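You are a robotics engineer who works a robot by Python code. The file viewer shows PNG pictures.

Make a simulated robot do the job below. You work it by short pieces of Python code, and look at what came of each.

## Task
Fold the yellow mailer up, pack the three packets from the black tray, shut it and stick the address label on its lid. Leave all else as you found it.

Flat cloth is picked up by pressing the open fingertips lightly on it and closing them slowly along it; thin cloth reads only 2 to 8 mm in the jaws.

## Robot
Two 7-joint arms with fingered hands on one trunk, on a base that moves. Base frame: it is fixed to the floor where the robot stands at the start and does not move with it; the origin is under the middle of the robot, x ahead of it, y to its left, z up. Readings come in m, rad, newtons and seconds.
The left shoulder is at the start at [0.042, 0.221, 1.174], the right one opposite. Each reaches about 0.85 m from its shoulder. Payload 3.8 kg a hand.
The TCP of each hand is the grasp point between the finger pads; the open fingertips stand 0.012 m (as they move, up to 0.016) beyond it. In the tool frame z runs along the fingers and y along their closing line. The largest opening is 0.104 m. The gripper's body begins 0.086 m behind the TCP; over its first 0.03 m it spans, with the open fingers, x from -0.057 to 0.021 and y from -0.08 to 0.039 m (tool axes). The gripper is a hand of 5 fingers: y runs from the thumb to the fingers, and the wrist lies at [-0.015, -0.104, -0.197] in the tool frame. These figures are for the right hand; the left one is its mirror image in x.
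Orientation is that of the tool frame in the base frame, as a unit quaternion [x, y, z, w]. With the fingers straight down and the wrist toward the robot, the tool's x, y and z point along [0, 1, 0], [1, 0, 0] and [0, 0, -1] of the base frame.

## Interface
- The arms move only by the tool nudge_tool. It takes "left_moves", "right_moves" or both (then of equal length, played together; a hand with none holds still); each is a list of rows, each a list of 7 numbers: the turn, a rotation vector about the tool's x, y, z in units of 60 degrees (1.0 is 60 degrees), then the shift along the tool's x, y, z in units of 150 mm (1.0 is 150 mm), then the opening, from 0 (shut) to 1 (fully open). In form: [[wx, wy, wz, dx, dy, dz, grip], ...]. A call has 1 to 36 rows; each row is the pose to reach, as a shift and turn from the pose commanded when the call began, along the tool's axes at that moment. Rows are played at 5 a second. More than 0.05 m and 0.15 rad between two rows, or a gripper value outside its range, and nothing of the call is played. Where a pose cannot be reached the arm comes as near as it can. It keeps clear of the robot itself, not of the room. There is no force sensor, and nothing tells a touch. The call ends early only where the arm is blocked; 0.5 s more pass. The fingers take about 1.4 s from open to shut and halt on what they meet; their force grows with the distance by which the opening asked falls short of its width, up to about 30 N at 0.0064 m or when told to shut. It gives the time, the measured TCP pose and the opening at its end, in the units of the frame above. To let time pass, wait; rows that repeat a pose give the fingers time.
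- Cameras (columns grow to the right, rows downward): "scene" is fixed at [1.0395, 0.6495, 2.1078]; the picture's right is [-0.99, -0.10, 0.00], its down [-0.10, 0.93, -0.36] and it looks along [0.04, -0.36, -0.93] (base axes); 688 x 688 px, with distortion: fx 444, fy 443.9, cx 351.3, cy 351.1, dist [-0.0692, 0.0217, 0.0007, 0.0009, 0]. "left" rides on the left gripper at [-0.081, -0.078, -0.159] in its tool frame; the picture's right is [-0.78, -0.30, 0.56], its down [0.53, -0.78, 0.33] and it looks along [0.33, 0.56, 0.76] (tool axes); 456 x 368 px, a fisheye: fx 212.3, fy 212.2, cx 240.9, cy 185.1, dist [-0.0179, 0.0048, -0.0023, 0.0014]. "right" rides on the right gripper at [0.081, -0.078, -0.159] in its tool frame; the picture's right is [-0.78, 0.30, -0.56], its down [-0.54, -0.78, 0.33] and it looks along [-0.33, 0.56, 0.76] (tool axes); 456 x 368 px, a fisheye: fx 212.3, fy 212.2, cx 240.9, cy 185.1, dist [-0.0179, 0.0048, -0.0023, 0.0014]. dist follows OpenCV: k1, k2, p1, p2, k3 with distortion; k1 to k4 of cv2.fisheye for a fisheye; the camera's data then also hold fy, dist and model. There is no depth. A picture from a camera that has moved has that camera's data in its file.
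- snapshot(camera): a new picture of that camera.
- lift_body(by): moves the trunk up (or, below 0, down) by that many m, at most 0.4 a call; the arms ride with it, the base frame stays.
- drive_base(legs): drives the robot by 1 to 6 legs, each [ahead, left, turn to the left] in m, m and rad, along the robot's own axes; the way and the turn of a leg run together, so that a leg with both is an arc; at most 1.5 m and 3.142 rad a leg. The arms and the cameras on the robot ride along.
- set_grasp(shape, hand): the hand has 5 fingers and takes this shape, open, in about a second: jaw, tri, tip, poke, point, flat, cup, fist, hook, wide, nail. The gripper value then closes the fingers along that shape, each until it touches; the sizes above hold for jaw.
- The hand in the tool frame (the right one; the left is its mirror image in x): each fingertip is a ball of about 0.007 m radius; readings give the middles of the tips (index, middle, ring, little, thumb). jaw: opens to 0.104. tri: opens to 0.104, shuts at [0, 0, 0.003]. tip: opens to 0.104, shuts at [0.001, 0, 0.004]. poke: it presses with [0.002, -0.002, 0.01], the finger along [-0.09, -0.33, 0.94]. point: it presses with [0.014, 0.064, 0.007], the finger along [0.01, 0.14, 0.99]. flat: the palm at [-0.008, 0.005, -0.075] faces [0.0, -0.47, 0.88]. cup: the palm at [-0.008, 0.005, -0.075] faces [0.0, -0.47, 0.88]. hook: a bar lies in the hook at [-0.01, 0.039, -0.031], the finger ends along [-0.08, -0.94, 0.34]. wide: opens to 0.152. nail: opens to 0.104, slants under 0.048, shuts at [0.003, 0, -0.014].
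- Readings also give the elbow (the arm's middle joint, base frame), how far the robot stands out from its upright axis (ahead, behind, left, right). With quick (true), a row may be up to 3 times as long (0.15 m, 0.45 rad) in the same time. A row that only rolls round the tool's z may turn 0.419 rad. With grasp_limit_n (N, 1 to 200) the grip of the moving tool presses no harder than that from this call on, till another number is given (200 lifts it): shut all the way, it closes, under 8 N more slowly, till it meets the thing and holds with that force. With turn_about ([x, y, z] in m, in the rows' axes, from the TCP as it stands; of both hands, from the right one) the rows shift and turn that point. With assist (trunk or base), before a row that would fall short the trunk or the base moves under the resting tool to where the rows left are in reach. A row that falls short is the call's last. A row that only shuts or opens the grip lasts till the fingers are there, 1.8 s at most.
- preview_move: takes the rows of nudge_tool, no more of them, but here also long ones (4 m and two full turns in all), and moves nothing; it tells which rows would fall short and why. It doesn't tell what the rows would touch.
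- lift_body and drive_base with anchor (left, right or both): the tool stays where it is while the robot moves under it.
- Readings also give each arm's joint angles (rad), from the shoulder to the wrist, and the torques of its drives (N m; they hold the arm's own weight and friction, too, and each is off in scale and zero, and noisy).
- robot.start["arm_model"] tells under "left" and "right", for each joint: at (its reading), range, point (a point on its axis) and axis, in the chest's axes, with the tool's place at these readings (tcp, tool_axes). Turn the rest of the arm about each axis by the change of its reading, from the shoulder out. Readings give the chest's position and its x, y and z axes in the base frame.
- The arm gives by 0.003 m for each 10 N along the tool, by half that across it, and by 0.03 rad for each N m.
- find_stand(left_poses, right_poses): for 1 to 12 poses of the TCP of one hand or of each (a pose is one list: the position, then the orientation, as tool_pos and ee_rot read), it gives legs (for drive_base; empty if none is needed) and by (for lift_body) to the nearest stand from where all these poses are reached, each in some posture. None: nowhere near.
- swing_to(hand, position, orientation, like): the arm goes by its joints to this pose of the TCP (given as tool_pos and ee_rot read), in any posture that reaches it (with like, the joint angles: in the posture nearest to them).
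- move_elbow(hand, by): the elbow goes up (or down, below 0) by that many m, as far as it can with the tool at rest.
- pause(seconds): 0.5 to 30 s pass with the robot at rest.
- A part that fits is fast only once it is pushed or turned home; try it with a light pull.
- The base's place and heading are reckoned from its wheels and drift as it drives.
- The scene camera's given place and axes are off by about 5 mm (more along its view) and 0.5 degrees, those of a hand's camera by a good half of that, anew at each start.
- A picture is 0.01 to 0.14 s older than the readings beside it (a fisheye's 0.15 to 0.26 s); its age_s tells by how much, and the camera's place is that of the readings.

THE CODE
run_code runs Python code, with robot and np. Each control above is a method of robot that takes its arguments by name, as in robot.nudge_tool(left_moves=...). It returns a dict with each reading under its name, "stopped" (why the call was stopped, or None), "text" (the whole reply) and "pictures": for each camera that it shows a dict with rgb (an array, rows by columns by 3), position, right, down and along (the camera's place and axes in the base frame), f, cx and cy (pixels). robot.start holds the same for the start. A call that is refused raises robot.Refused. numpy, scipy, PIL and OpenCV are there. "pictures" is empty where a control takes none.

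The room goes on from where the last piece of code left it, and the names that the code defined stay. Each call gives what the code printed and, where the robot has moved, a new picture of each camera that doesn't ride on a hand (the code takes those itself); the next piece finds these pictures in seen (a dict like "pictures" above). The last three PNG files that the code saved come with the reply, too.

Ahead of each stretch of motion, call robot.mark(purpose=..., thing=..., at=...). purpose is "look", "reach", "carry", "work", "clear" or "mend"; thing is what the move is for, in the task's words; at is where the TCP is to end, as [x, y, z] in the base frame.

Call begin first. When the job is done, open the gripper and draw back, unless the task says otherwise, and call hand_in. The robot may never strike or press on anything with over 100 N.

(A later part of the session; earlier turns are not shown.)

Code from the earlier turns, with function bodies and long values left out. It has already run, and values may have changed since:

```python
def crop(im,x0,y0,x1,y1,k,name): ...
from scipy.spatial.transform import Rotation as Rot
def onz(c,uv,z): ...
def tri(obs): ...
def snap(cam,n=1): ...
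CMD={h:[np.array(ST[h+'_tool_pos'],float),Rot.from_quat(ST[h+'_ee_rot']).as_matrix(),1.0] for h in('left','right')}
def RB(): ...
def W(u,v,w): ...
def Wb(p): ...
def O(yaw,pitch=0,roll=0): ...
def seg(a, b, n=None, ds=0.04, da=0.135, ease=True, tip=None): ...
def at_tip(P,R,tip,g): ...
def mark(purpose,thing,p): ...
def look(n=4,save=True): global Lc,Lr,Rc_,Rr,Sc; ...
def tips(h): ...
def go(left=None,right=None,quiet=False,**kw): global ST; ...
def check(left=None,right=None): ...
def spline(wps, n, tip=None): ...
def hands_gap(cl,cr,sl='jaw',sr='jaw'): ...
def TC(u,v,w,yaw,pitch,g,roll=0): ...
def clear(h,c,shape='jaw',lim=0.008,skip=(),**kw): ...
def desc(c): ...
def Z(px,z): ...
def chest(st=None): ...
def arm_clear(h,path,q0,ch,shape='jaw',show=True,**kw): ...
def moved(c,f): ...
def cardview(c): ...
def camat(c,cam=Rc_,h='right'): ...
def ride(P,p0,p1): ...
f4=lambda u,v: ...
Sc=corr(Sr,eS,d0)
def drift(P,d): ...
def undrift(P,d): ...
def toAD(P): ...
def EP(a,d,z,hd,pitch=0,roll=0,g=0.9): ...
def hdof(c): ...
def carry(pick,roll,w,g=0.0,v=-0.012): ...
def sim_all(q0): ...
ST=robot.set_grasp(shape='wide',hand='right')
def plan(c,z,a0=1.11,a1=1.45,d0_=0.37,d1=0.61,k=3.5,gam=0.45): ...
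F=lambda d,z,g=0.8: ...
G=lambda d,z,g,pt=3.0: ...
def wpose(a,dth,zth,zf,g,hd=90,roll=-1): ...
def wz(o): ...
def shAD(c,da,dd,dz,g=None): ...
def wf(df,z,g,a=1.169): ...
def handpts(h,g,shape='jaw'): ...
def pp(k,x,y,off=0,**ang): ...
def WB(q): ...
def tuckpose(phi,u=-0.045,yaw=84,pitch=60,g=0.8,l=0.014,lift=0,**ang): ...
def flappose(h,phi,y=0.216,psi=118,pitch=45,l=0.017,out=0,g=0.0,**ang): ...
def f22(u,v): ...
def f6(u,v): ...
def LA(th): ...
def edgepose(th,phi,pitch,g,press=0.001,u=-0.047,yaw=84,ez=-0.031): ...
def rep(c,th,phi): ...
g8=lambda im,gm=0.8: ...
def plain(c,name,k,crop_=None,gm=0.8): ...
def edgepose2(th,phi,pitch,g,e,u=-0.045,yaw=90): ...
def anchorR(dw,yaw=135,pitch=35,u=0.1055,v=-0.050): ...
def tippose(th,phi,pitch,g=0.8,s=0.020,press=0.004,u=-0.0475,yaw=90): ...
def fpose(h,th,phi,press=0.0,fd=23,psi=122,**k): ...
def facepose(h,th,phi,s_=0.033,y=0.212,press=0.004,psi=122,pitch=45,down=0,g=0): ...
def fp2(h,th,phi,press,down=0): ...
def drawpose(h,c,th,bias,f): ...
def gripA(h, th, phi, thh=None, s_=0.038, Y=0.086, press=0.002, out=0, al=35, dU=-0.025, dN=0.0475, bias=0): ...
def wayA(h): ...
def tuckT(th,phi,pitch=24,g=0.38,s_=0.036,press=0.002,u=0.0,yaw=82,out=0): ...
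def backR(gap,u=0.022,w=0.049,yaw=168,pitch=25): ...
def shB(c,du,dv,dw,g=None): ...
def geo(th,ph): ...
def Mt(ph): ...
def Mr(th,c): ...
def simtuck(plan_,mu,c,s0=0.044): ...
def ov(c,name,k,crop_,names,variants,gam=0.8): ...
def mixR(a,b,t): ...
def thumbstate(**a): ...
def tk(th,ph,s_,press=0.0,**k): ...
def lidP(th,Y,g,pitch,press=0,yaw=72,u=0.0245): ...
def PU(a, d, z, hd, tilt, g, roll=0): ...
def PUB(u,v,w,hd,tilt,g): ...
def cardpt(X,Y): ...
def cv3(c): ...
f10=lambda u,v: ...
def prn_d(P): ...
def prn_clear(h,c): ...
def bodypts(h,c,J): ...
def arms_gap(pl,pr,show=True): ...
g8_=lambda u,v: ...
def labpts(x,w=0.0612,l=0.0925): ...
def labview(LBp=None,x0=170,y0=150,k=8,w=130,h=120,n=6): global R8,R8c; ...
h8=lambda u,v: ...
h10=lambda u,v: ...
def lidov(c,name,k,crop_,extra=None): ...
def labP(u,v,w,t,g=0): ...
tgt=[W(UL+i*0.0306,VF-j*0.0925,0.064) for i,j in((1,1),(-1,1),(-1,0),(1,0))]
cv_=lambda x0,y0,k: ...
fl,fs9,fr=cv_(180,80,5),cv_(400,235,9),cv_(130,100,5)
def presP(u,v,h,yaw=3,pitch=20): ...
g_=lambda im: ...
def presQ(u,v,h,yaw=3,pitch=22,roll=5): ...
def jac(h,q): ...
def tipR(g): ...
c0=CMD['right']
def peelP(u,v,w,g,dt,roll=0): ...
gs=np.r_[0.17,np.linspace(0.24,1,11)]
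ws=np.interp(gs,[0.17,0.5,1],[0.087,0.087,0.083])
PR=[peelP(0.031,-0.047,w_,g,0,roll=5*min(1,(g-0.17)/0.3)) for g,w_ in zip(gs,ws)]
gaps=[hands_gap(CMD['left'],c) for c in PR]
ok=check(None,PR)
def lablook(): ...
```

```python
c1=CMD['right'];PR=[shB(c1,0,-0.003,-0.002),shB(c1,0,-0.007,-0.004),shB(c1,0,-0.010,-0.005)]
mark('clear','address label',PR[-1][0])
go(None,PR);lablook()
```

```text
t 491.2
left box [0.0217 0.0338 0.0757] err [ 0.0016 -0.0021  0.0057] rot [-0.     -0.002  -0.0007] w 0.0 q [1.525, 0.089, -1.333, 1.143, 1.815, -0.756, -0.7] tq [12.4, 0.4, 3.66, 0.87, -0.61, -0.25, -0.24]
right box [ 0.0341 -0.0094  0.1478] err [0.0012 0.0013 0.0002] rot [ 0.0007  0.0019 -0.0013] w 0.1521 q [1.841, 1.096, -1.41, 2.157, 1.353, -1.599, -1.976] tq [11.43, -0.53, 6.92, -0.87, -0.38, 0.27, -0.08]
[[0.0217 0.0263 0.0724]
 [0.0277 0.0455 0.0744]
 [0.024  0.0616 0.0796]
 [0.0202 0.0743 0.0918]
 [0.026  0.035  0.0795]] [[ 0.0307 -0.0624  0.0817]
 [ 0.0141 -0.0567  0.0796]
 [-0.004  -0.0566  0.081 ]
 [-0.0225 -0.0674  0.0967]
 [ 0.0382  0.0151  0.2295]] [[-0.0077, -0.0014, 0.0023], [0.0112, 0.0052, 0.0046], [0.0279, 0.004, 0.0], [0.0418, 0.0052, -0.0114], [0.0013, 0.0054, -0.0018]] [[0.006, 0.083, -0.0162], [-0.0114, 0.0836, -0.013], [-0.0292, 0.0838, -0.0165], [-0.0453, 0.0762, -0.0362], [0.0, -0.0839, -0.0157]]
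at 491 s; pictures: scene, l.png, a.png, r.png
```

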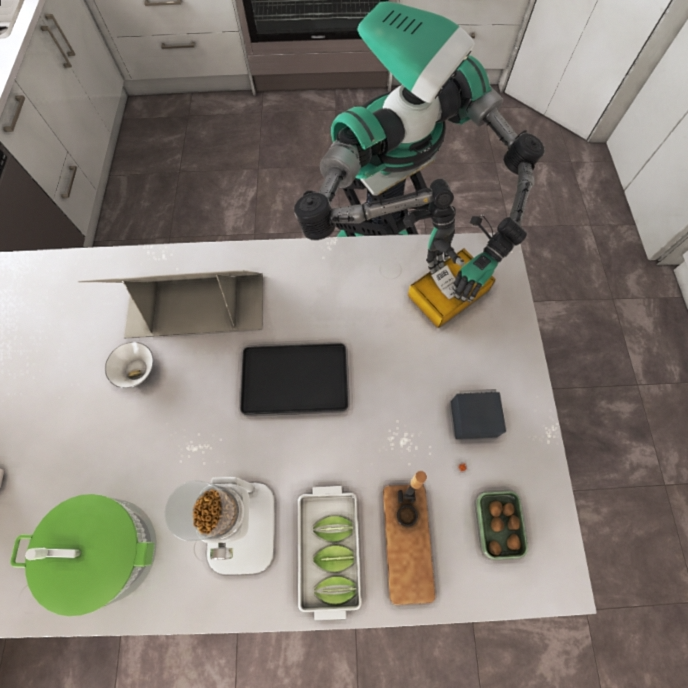

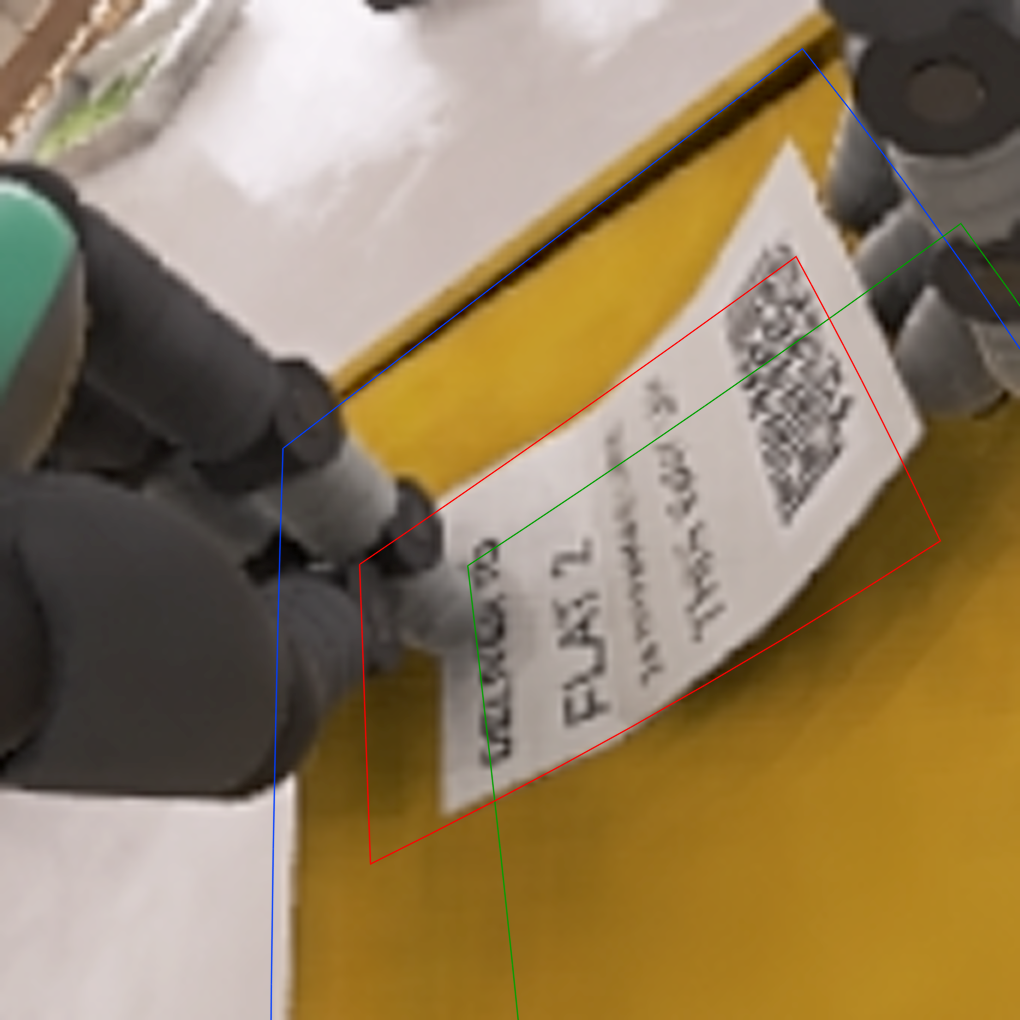

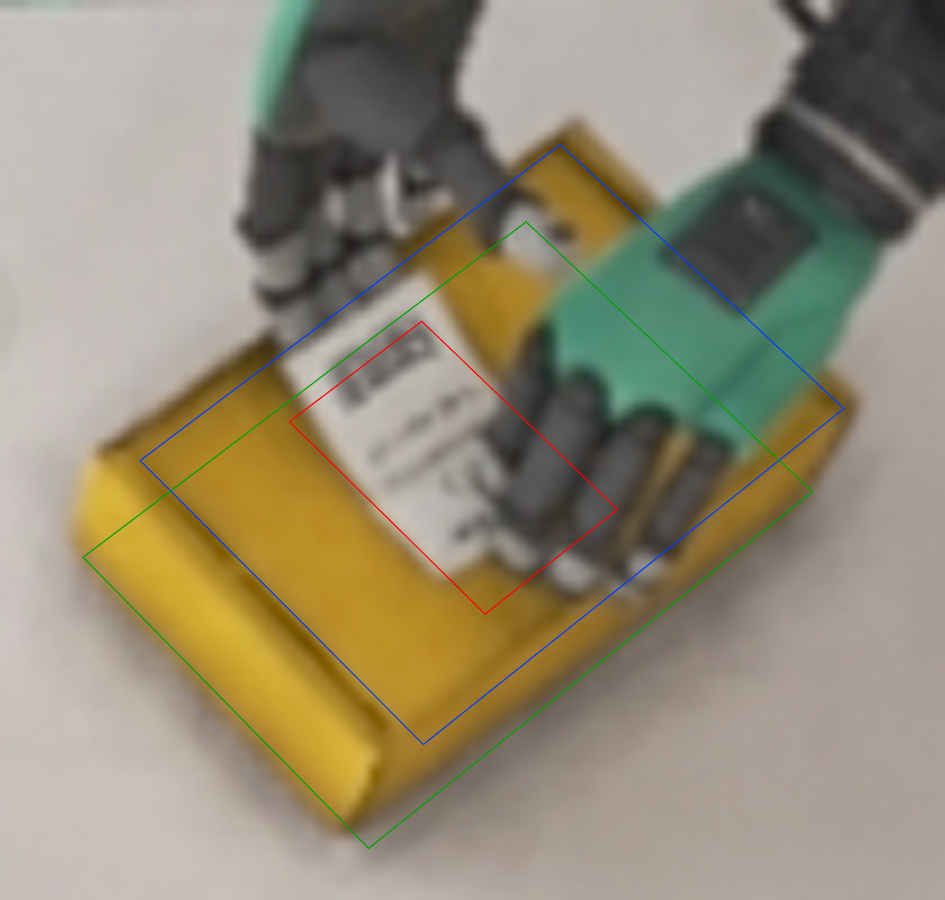

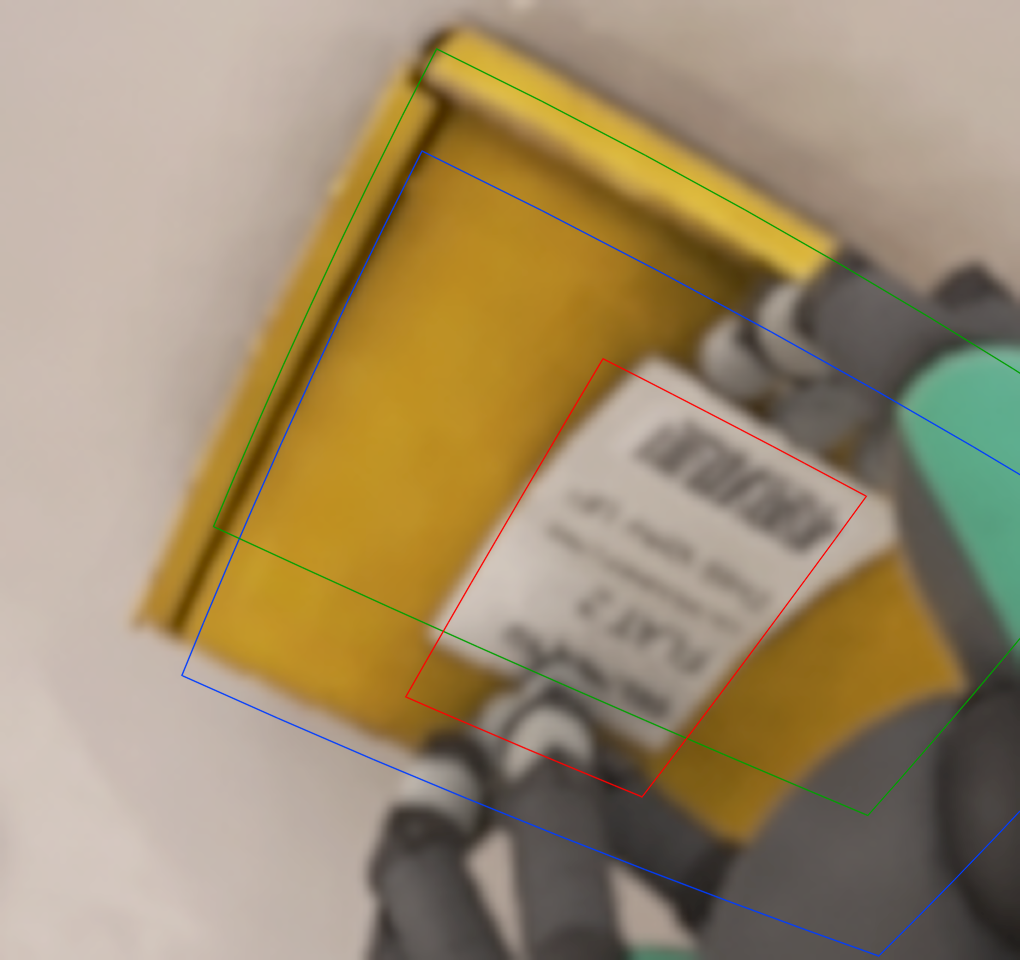

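```python
c1=CMD['right'];PR=[shB(c1,0,-0.004,0.0005),shB(c1,0.001,-0.009,0.001),shB(c1,0.002,-0.013,0.002)]
mark('clear','address label',PR[-1][0])
go(None,PR);lablook()
```

```text
t 492.0
left box [0.0217 0.0338 0.0757] err [ 0.0016 -0.0021  0.0057] rot [-0.     -0.002  -0.0007] w 0.0 q [1.525, 0.089, -1.333, 1.143, 1.813, -0.756, -0.7] tq [12.25, 0.44, 3.72, 0.73, -0.51, -0.19, -0.23]
right box [ 0.0342 -0.0229  0.149 ] err [-0.0007  0.0008 -0.0006] rot [-0.0005  0.0033  0.0016] w 0.1521 q [1.845, 1.127, -1.398, 2.204, 1.368, -1.611, -1.962] tq [11.63, -0.85, 6.54, -1.22, -0.31, 0.17, -0.1]
[[0.0217 0.0263 0.0724]
 [0.0277 0.0455 0.0744]
 [0.024  0.0616 0.0796]
 [0.0202 0.0743 0.0918]
 [0.026  0.035  0.0795]] [[ 0.0309 -0.076   0.083 ]
 [ 0.0142 -0.0704  0.0809]
 [-0.0039 -0.0703  0.0823]
 [-0.0223 -0.0811  0.0981]
 [ 0.0384  0.0017  0.2306]] [[-0.0077, -0.0014, 0.0023], [0.0112, 0.0052, 0.0046], [0.0279, 0.004, 0.0], [0.0418, 0.0052, -0.0114], [0.0013, 0.0054, -0.0018]] [[0.006, 0.083, -0.0162], [-0.0114, 0.0836, -0.013], [-0.0292, 0.0838, -0.0165], [-0.0453, 0.0762, -0.0362], [0.0, -0.0839, -0.0157]]
at 492 s; pictures: scene, l.png, a.png, r.png
```

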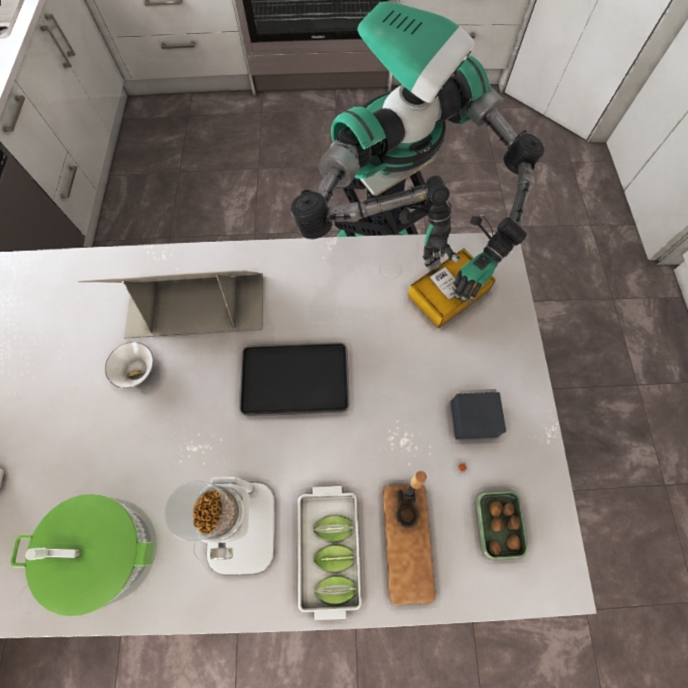

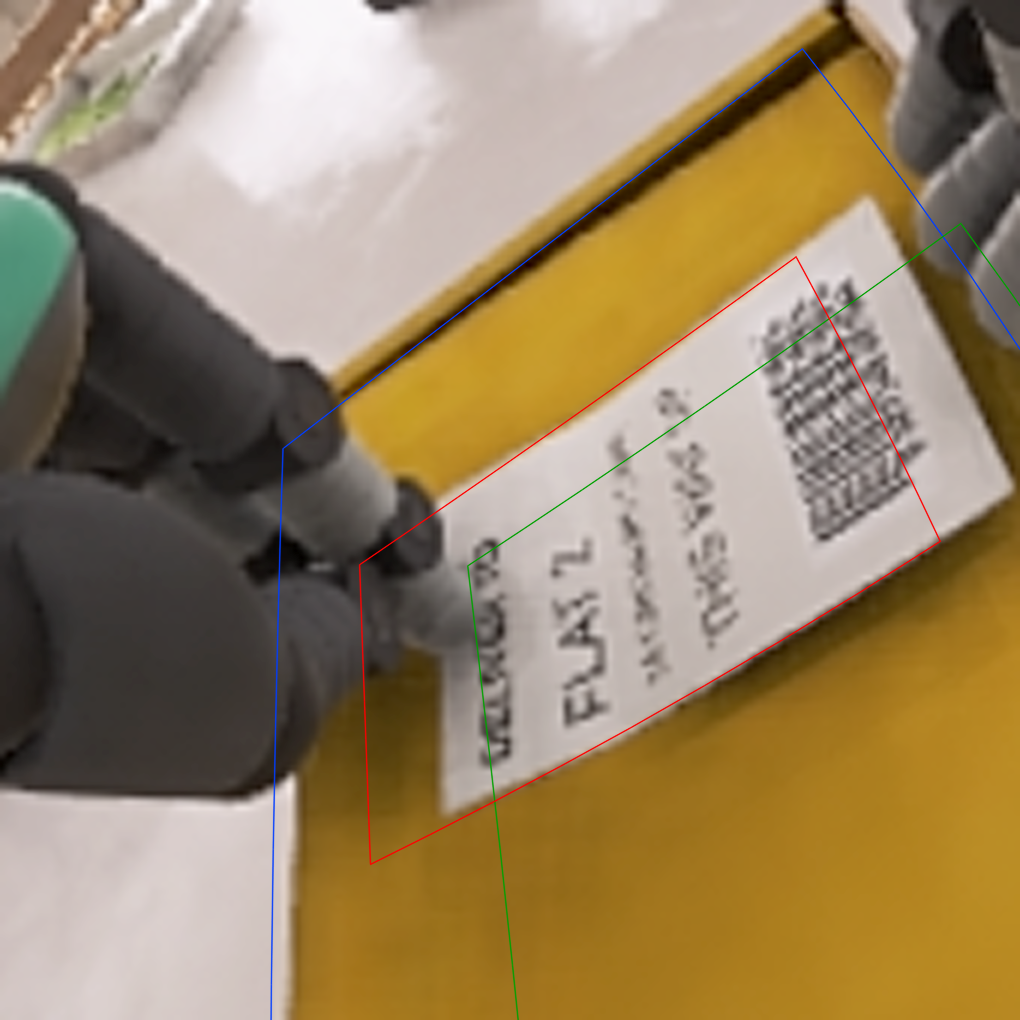

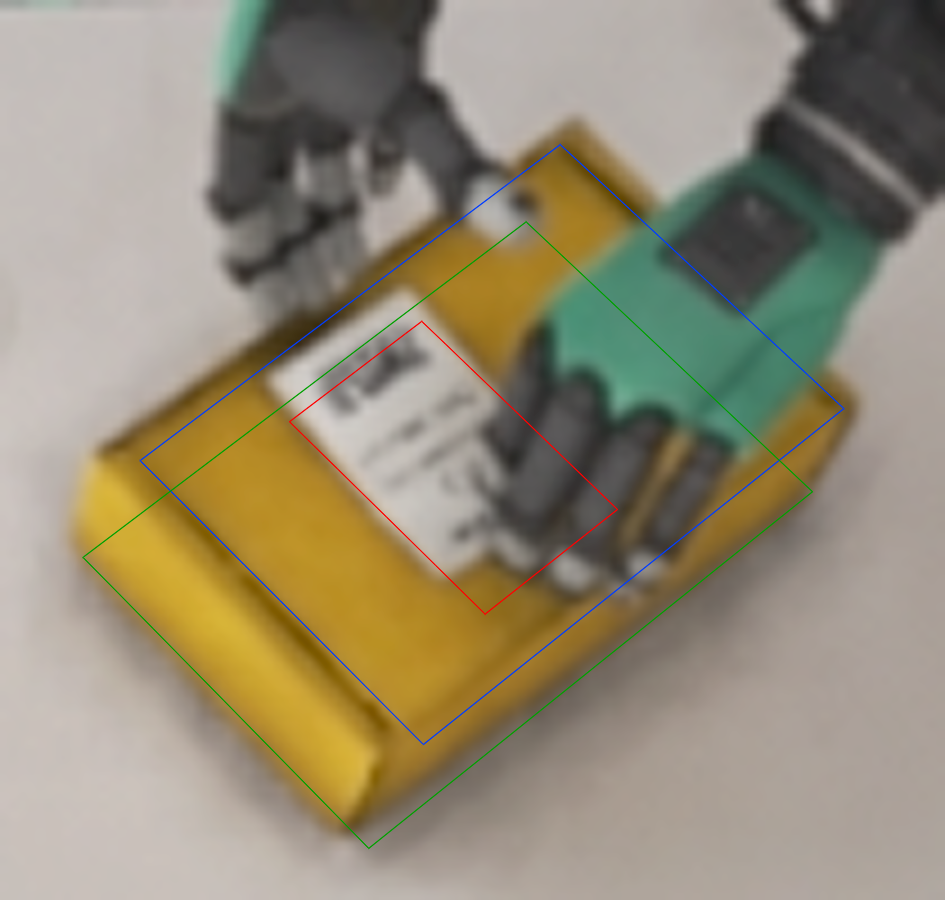

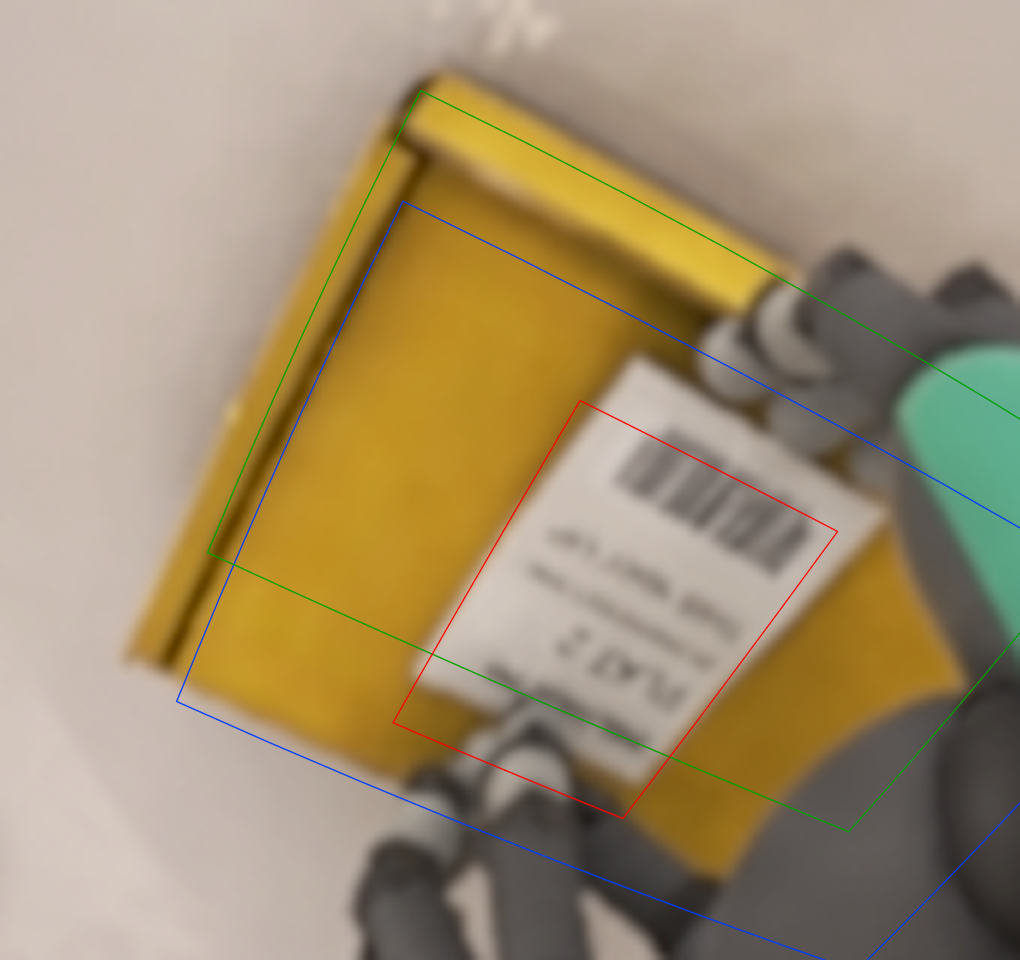

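```python
fl6=cv_(180,120,6);fr6=cv_(140,90,6);LC={}
for nm,ob in(('far-left',[(Lc,fl6(443,817)),(Rc_,fr6(637,783))]),('far-right',[(Sc,fs9(440,582)),(Rc_,fr6(410,677))]),('near-right',[(Lc,fl6(867,194)),(Sc,fs9(262,378)),(Rc_,fr6(640,350))]),('near-left',[(Lc,fl6(1016,489)),(Sc,fs9(405,285)),(Rc_,fr6(890,513))])):
    P_,e=tri(ob);LC[nm]=Wb(P_);print(nm,np.round(Wb(P_),4),np.round(e,1))
for nm,ob in(('lid front right',[(Lc,fl6(858,48)),(Rc_,fr6(432,160))]),('lid back right',[(Rc_,fr6(178,670)),(Lc,fl6(340,400))])):
    P_,e=tri(ob);print(nm,np.round(Wb(P_),4),np.round(e,1))
print(np.round(Wb(onz(Sc,fs9(577,120),0.966)),4),np.round(Wb(onz(Sc,fs9(858,400),0.966)),4),np.round(Wb(onz(Sc,fs9(92,455),0.966)),4))
```

```text
far-left [-0.009   0.0345  0.0634] [1.2 0.7]
far-right [0.0528 0.0303 0.0664] [0.4 0.9]
near-right [ 0.0462 -0.0614  0.0678] [1.2 0.4 0.9]
near-left [-0.0153 -0.057   0.0692] [0.3 0.4 0.9]
lid front right [ 0.0966 -0.0742  0.0578] [0.3 0.3]
lid back right [0.1004 0.0538 0.0652] [2.2 2.4]
[[-0.1083 -0.0686  0.066 ]] [[-0.1028  0.0694  0.066 ]] [[ 0.1098 -0.0767  0.066 ]]
at 492 s; pictures: none, as the robot has not moved
```

```python
FLc=LC['far-left'][:2];ex=(LC['far-right']-LC['far-left'])[:2];ex/=np.linalg.norm(ex);ey=np.array([ex[1],-ex[0]])
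IDX=np.array([-0.007,-0.0018,0.002])
def dab(x,y,h):
    u,v=FLc+x*ex+y*ey;w=0.0735+(v-0.026)*0.036
    return at_tip(W(u,v,w+h),O(3,22,6),IDX,0)
def dabs(pts,first):
    P=[];prev=first
    for x,y in pts:
        P+=[dab(prev[0]*0.85+x*0.15,prev[1]*0.85+y*0.15,0.007),dab(x,y,0.006),dab(x,y,-0.004),dab(x,y,-0.004)];prev=(x,y)
    return P
print(desc(CMD['left']),desc(dab(0.031,0.006,-0.006)))
PL=dabs([(0.031,0.034),(0.031,0.058),(0.031,0.084)],(0.031,0.006))+[dab(0.034,0.084,0.009),dab(0.053,0.084,0.008)]
c1=CMD['right'];rend=shB(c1,0.135,-0.005,0.035,0.7)
PR=spline([c1,shB(c1,0.03,-0.008,0.012,0.95),rend],7)
print(arms_gap(PL,PR),[clear('right',c,lim=0.012) for c in PR]);arm_clear('right',PR,ST['right_joint angles'],chest());arm_clear('left',PL,ST['left_joint angles'],chest());ok=check(PL,PR);print(ok)
```

```text
(array([0.0202, 0.0359, 0.07  ]), 'yaw 3 pitch 22 g 0.00') (array([0.0221, 0.0331, 0.0708]), 'yaw 3 pitch 22 g 0.00')
['middle-thumb 48', 'index-ring 52', 'index-ring 56', 'index-ring 67', 'index-little 76', 'middle-little 80', 'middle-little 87', 'middle-little 87', 'middle-little 84', 'middle-little 76', 'middle-little 78', 'middle-little 78', 'middle-little 72', 'middle-little 55'] [['middle-front(in) 12'], [], [], [], [], [], []]
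{'arm-table': '192 elbow@6', 'arm-card': '139 elbow@4', 'hand-card': '289 cam@6', 'arm-box': '223 wrist@0', 'hand-box': '13 middle@0'} Jmargin 0.29 J4@1 err 0.0000 elbow end [1.28 0.07 1.16] q [ 1.88  1.44 -1.34  2.09  1.47 -1.58 -2.39]
{'arm-table': '153 wrist@10', 'arm-card': '601 wrist@13', 'hand-card': '498 index@13', 'arm-box': '95 wrist@10', 'hand-box': '-5 thumb@10'} Jmargin 0.51 J2@0 err 0.0000 elbow end [ 0.53 -0.16  1.11] q [ 1.6   0.17 -1.47  1.49  1.58 -0.61 -0.28]
True
at 492 s; pictures: scene
```

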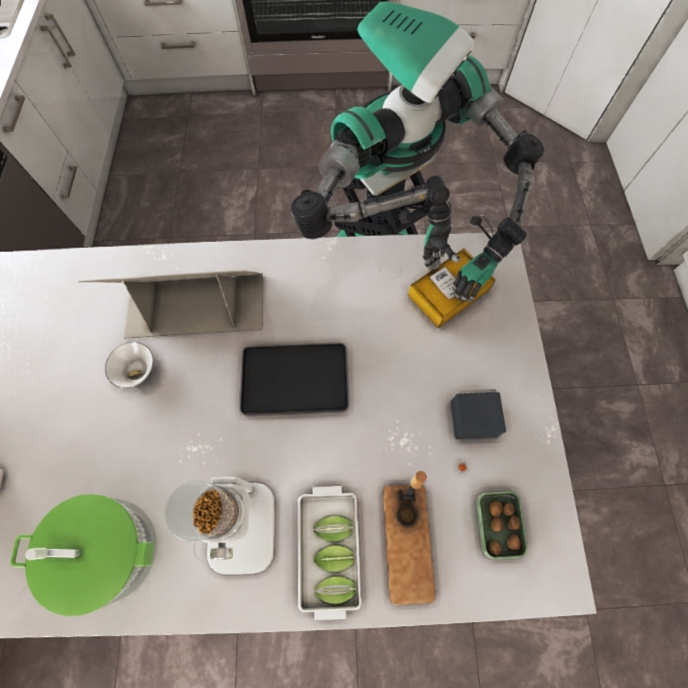

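```python
def dabs(pts,first,hv_=0.009):
    P=[];prev=first
    for x,y in pts:
        P+=[dab(prev[0]*0.85+x*0.15,prev[1]*0.85+y*0.15,hv_),dab(x,y,hv_-0.001),dab(x,y,-0.004),dab(x,y,-0.004)];prev=(x,y)
    return P
PL=dabs([(0.031,0.034),(0.031,0.058),(0.031,0.084)],(0.031,0.006))+[dab(0.034,0.084,0.009),dab(0.053,0.084,0.008)]
mark('work','address label',dab(0.031,0.084,0)[0])
go(PL,PR)
look(8,False)
crop(g_(Lr['rgb']),140,130,340,330,5,'l.png');crop(g_(Rr['rgb']),0,0,456,368,2.2,'r.png');lidov(Sc,'a.png',9,(400,235,505,335))
print(np.round(Wb(tips('left')),4))
```

```text
t 496.0
left box [ 0.0382 -0.0464  0.0823] err [-0.0006 -0.0003  0.0004] rot [-0.0028 -0.001  -0.0005] w 0.0 q [1.623, 0.178, -1.494, 1.503, 1.602, -0.595, -0.274] tq [14.57, 0.01, 8.71, 1.23, 0.17, 0.95, 0.0]
right box [ 0.1699 -0.0274  0.184 ] err [ 0.      0.0013 -0.0006] rot [0.0004 0.0028 0.0021] w 0.1064 q [1.841, 1.443, -1.297, 2.093, 1.47, -1.59, -2.386] tq [9.54, -1.15, 6.72, -0.76, -0.3, 0.27, -0.05]
[[ 0.0374 -0.0544  0.0792]
 [ 0.0442 -0.0347  0.0811]
 [ 0.0405 -0.0187  0.0866]
 [ 0.0367 -0.0061  0.099 ]
 [ 0.0425 -0.0453  0.0861]]
at 496 s; pictures: scene, l.png, r.png, a.png
```

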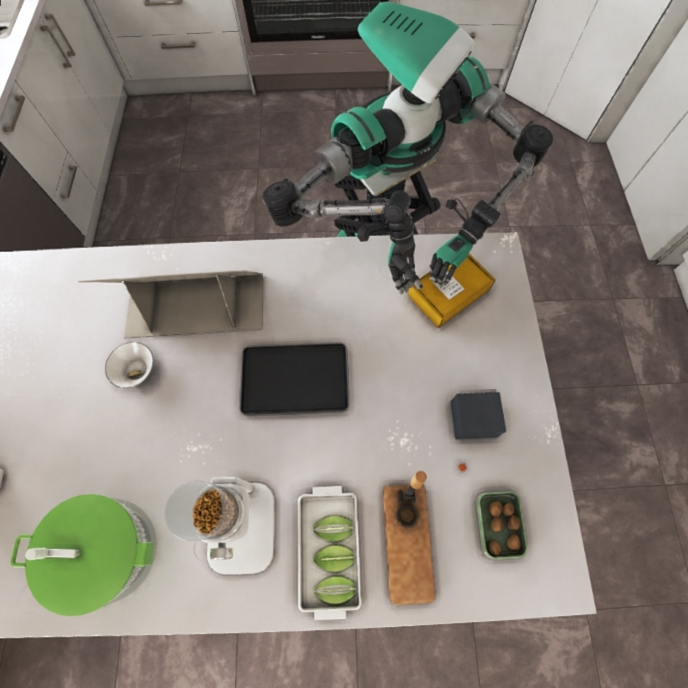

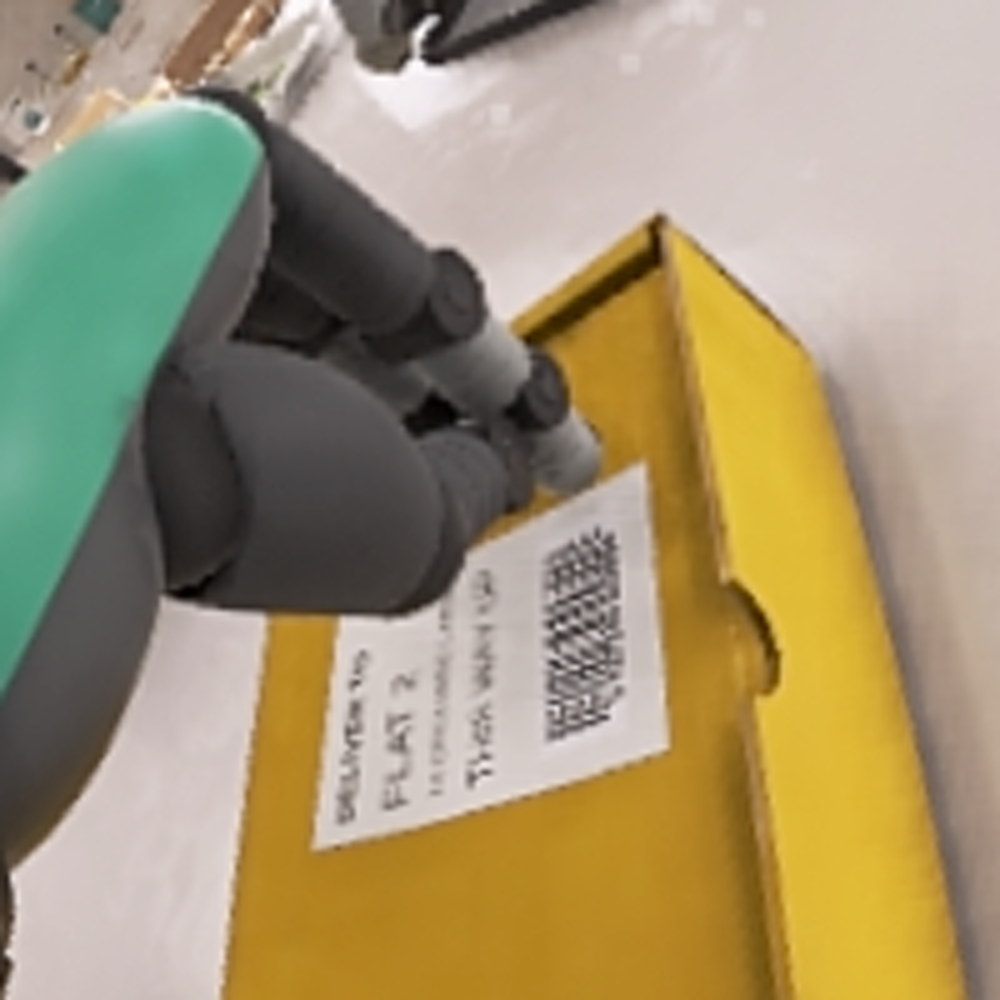

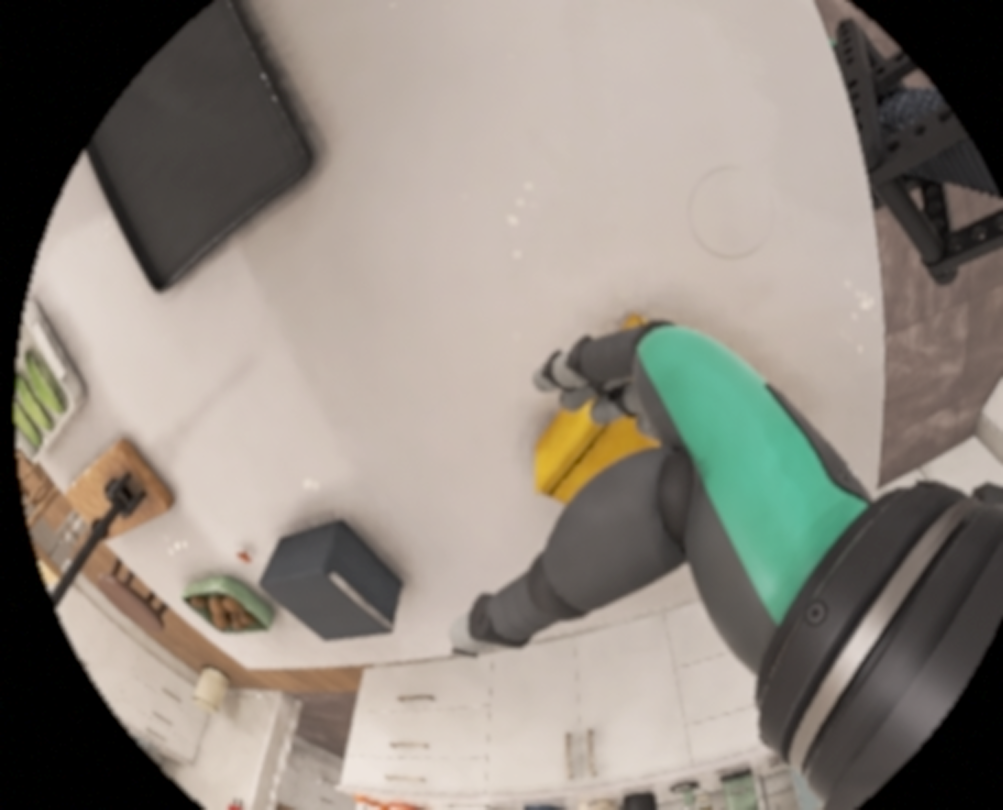

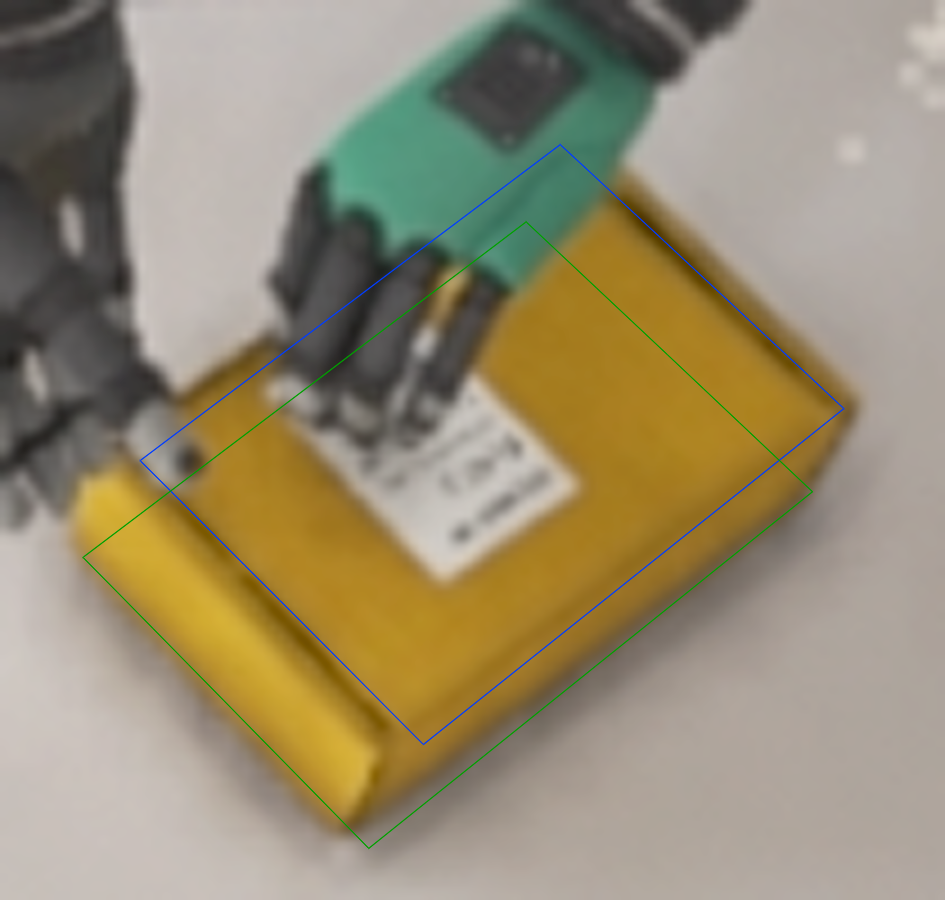

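```python
PL=[dab(0.053,0.084,0.001),dab(0.053,0.084,-0.005)]
mark('work','address label',PL[-1][0])
go(PL)
print(np.round(Wb(tips('left')),4),ST['left_fingertips'])
look(6,False);crop(g_(Lr['rgb']),140,130,340,330,5,'l.png')
```

```text
t 496.7
left box [ 0.0395 -0.0471  0.0732] err [ 0.0007 -0.0009  0.0043] rot [ 0.0014 -0.0056  0.    ] w 0.0 q [1.602, 0.18, -1.501, 1.504, 1.587, -0.578, -0.279] tq [12.55, -0.01, 5.78, 1.67, 0.09, -0.04, 0.04]
right box [ 0.1697 -0.0278  0.1843] err [-0.0002  0.0009 -0.0003] rot [0.0004 0.0028 0.0021] w 0.1064 q [1.841, 1.443, -1.297, 2.091, 1.468, -1.59, -2.386] tq [8.3, -1.55, 6.85, -0.85, -0.3, 0.37, 0.0]
[[ 0.0387 -0.0551  0.07  ]
 [ 0.0454 -0.0354  0.0721]
 [ 0.0417 -0.0194  0.0777]
 [ 0.0378 -0.0069  0.0901]
 [ 0.0438 -0.046   0.077 ]] [[-0.0082, -0.002, 0.0017], [0.0112, 0.0052, 0.0046], [0.0279, 0.004, 0.0], [0.0418, 0.0052, -0.0114], [0.0013, 0.0054, -0.0018]]
at 497 s; pictures: scene, l.png
```

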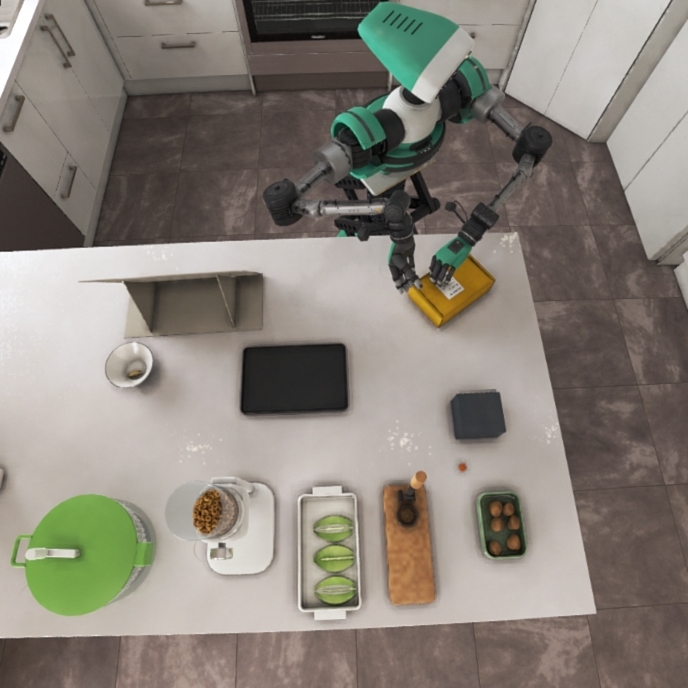

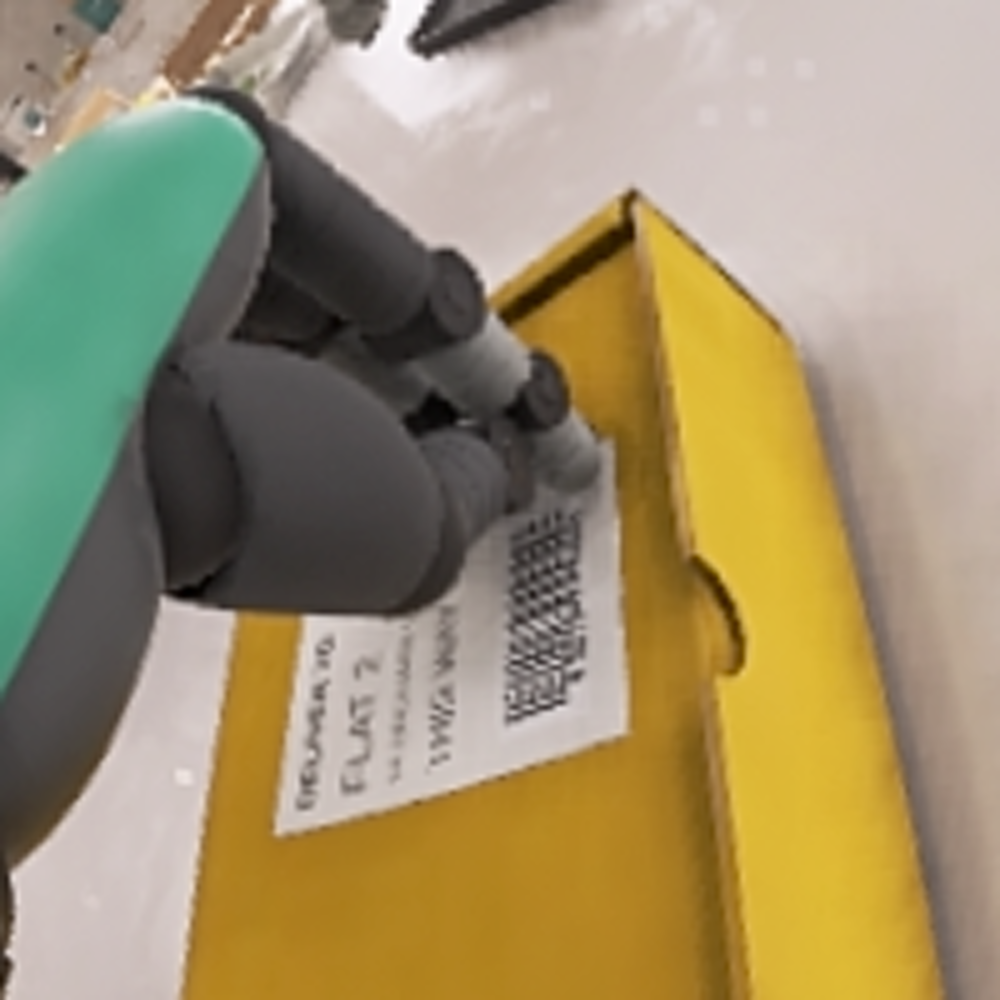

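```python
PL=dabs([(0.053,0.058),(0.053,0.034),(0.053,0.009),(0.008,0.009),(0.008,0.034),(0.008,0.058),(0.008,0.084)],(0.053,0.084),0.008)
print(arms_gap(PL,[CMD['right']])[::4])
if check(PL):
    mark('work','address label',PL[-1][0])
    go(PL)
    print(np.round(Wb(tips('left')),4))
    c0=CMD['left'];lend=TC(-0.135,-0.035,0.17,12,22,0.8)
    P=spline([c0,shB(c0,-0.002,0,0.02,0.05),[W(-0.05,-0.043,0.135),mixR(c0,lend,0.4),0.4],lend],8)
    print([clear('left',c,lim=0.012) for c in P],arms_gap(P,[CMD['right']]));arm_clear('left',P,ST['left_joint angles'],chest());print(check(P))
    look(6,False);crop(g_(Lr['rgb']),140,100,340,300,5,'l.png')
```

```text
['middle-little 56', 'middle-little 69', 'index-little 80', 'index-little 98', 'index-little 128', 'middle-little 115', 'middle-little 104']
t 502.3
left box [-0.005  -0.0438  0.0731] err [ 0.0011 -0.0006  0.0031] rot [ 0.0014 -0.0056  0.    ] w 0.0 q [1.588, 0.321, -1.48, 1.623, 1.616, -0.597, -0.321] tq [11.55, -0.76, 6.39, 0.25, -0.22, 0.15, -0.19]
right box [ 0.1681 -0.0283  0.1843] err [-0.0018  0.0004 -0.0003] rot [0.0004 0.0028 0.0021] w 0.1064 q [1.843, 1.442, -1.295, 2.091, 1.47, -1.592, -2.384] tq [8.96, -1.13, 6.68, -1.04, -0.37, 0.4, -0.03]
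[[-0.0058 -0.0517  0.0699]
 [ 0.0009 -0.0321  0.072 ]
 [-0.0028 -0.016   0.0776]
 [-0.0067 -0.0036  0.09  ]
 [-0.0008 -0.0426  0.0769]]
[['index-lid(out) 12', 'thumb-lid(out) 6'], [], [], [], [], [], [], []] ['middle-little 95', 'middle-little 101', 'middle-little 117', 'index-little 131', 'index-little 147', 'index-little 164', 'index-little 184', 'index-little 193']
{'arm-table': '166 wrist@0', 'arm-card': '643 wrist@0', 'hand-card': '536 middle@0', 'arm-box': '116 wrist@0', 'hand-box': '7 thumb@0'} Jmargin 0.64 J4@7 err 0.0000 elbow end [ 0.44 -0.29  1.14] q [ 1.7   0.7  -1.33  1.87  1.79 -0.77 -0.2 ]
True
at 502 s; pictures: scene, l.png
```

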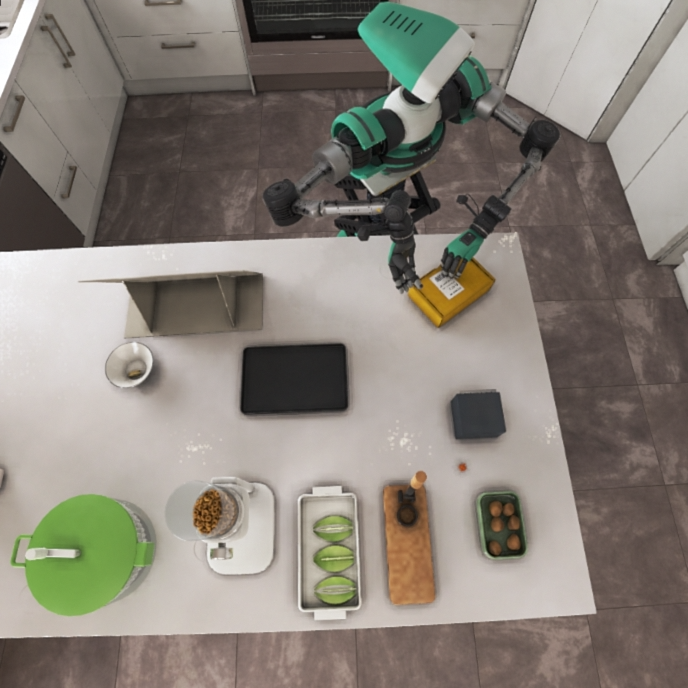

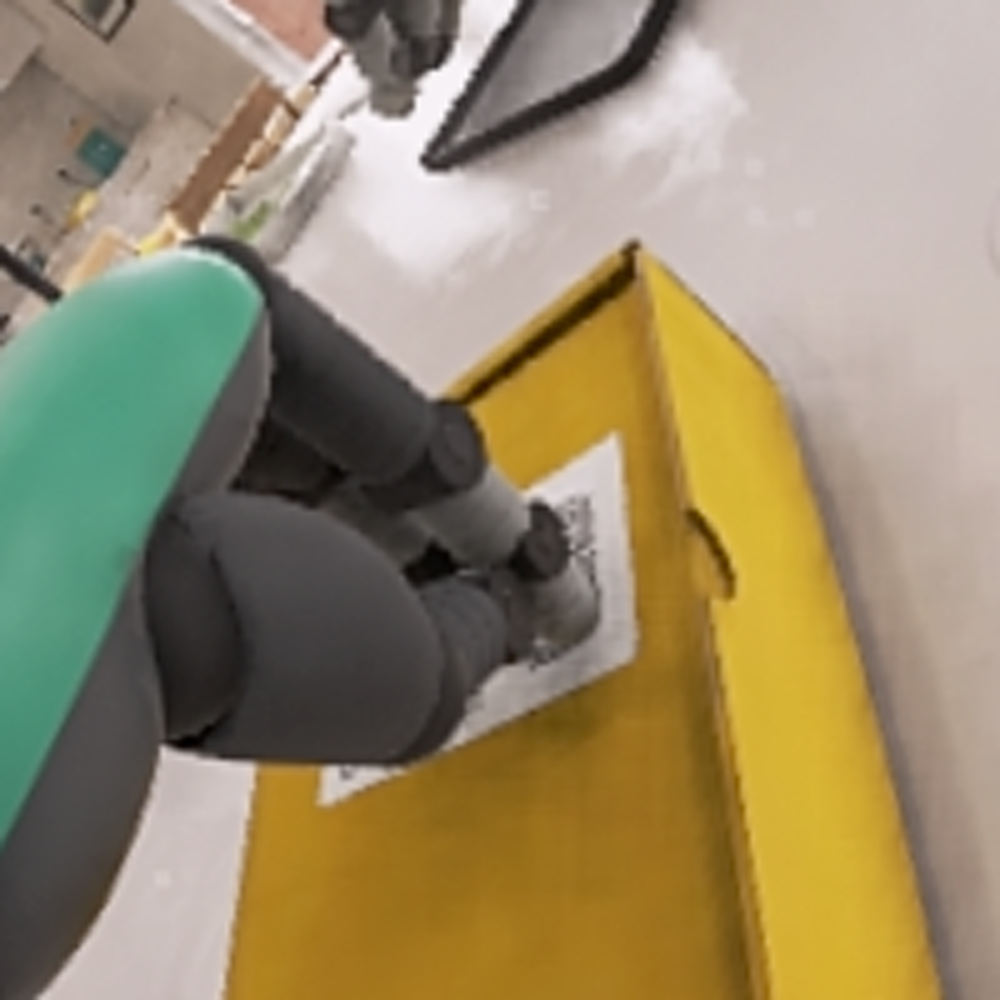

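```python
lend=TC(-0.15,-0.035,0.20,12,22,0.9)
P=spline([c0,shB(c0,-0.002,0,0.02,0.05),[W(-0.05,-0.043,0.14),mixR(c0,lend,0.4),0.4],lend],9)
c1=CMD['right'];rend=shB(c1,0.035,0.0,0.06,0.9);PR=seg(c1,rend,9)
arm_clear('right',PR,ST['right_joint angles'],chest());arm_clear('left',P,ST['left_joint angles'],chest())
if check(P,PR):
    mark('clear','mailer',lend[0])
    go(P,PR)
    look(8,False)
    crop(g_(Lr['rgb']),170,80,370,290,5,'l.png');S9=snap('scene',8);crop(g_(S9['rgb']),400,235,505,335,9,'a.png');crop(g_(Rr['rgb']),0,0,456,368,2.2,'r.png')
```

```text
{'arm-table': '190 elbow@0', 'arm-card': '139 elbow@0', 'hand-card': '282 cam@7', 'arm-box': '256 wrist@0', 'hand-box': '69 ring@0'} Jmargin 0.28 J6@8 err 0.0000 elbow end [1.27 0.08 1.16] q [ 1.93  1.4  -1.23  1.93  1.52 -1.73 -2.52]
{'arm-table': '167 wrist@0', 'arm-card': '643 wrist@0', 'hand-card': '536 middle@0', 'arm-box': '117 wrist@0', 'hand-box': '7 thumb@0'} Jmargin 0.65 J4@8 err 0.0000 elbow end [ 0.44 -0.3   1.15] q [ 1.73  0.73 -1.28  1.86  1.86 -0.84 -0.21]
t 504.6
left box [-0.1509 -0.0367  0.1986] err [-0.0009 -0.0017 -0.0014] rot [ 0.0047 -0.0012 -0.0048] w 0.0686 q [1.724, 0.742, -1.276, 1.878, 1.852, -0.836, -0.213] tq [13.2, 0.58, 8.54, -0.47, 0.27, 0.95, -0.02]
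right box [ 0.2044 -0.0288  0.2442] err [-0.0005 -0.0001 -0.0004] rot [-0.0023  0.0035 -0.0007] w 0.1363 q [1.918, 1.405, -1.206, 1.927, 1.525, -1.731, -2.522] tq [8.94, -2.02, 6.25, -0.49, -0.32, 0.43, -0.01]
at 505 s; pictures: scene, l.png, a.png, r.png
```

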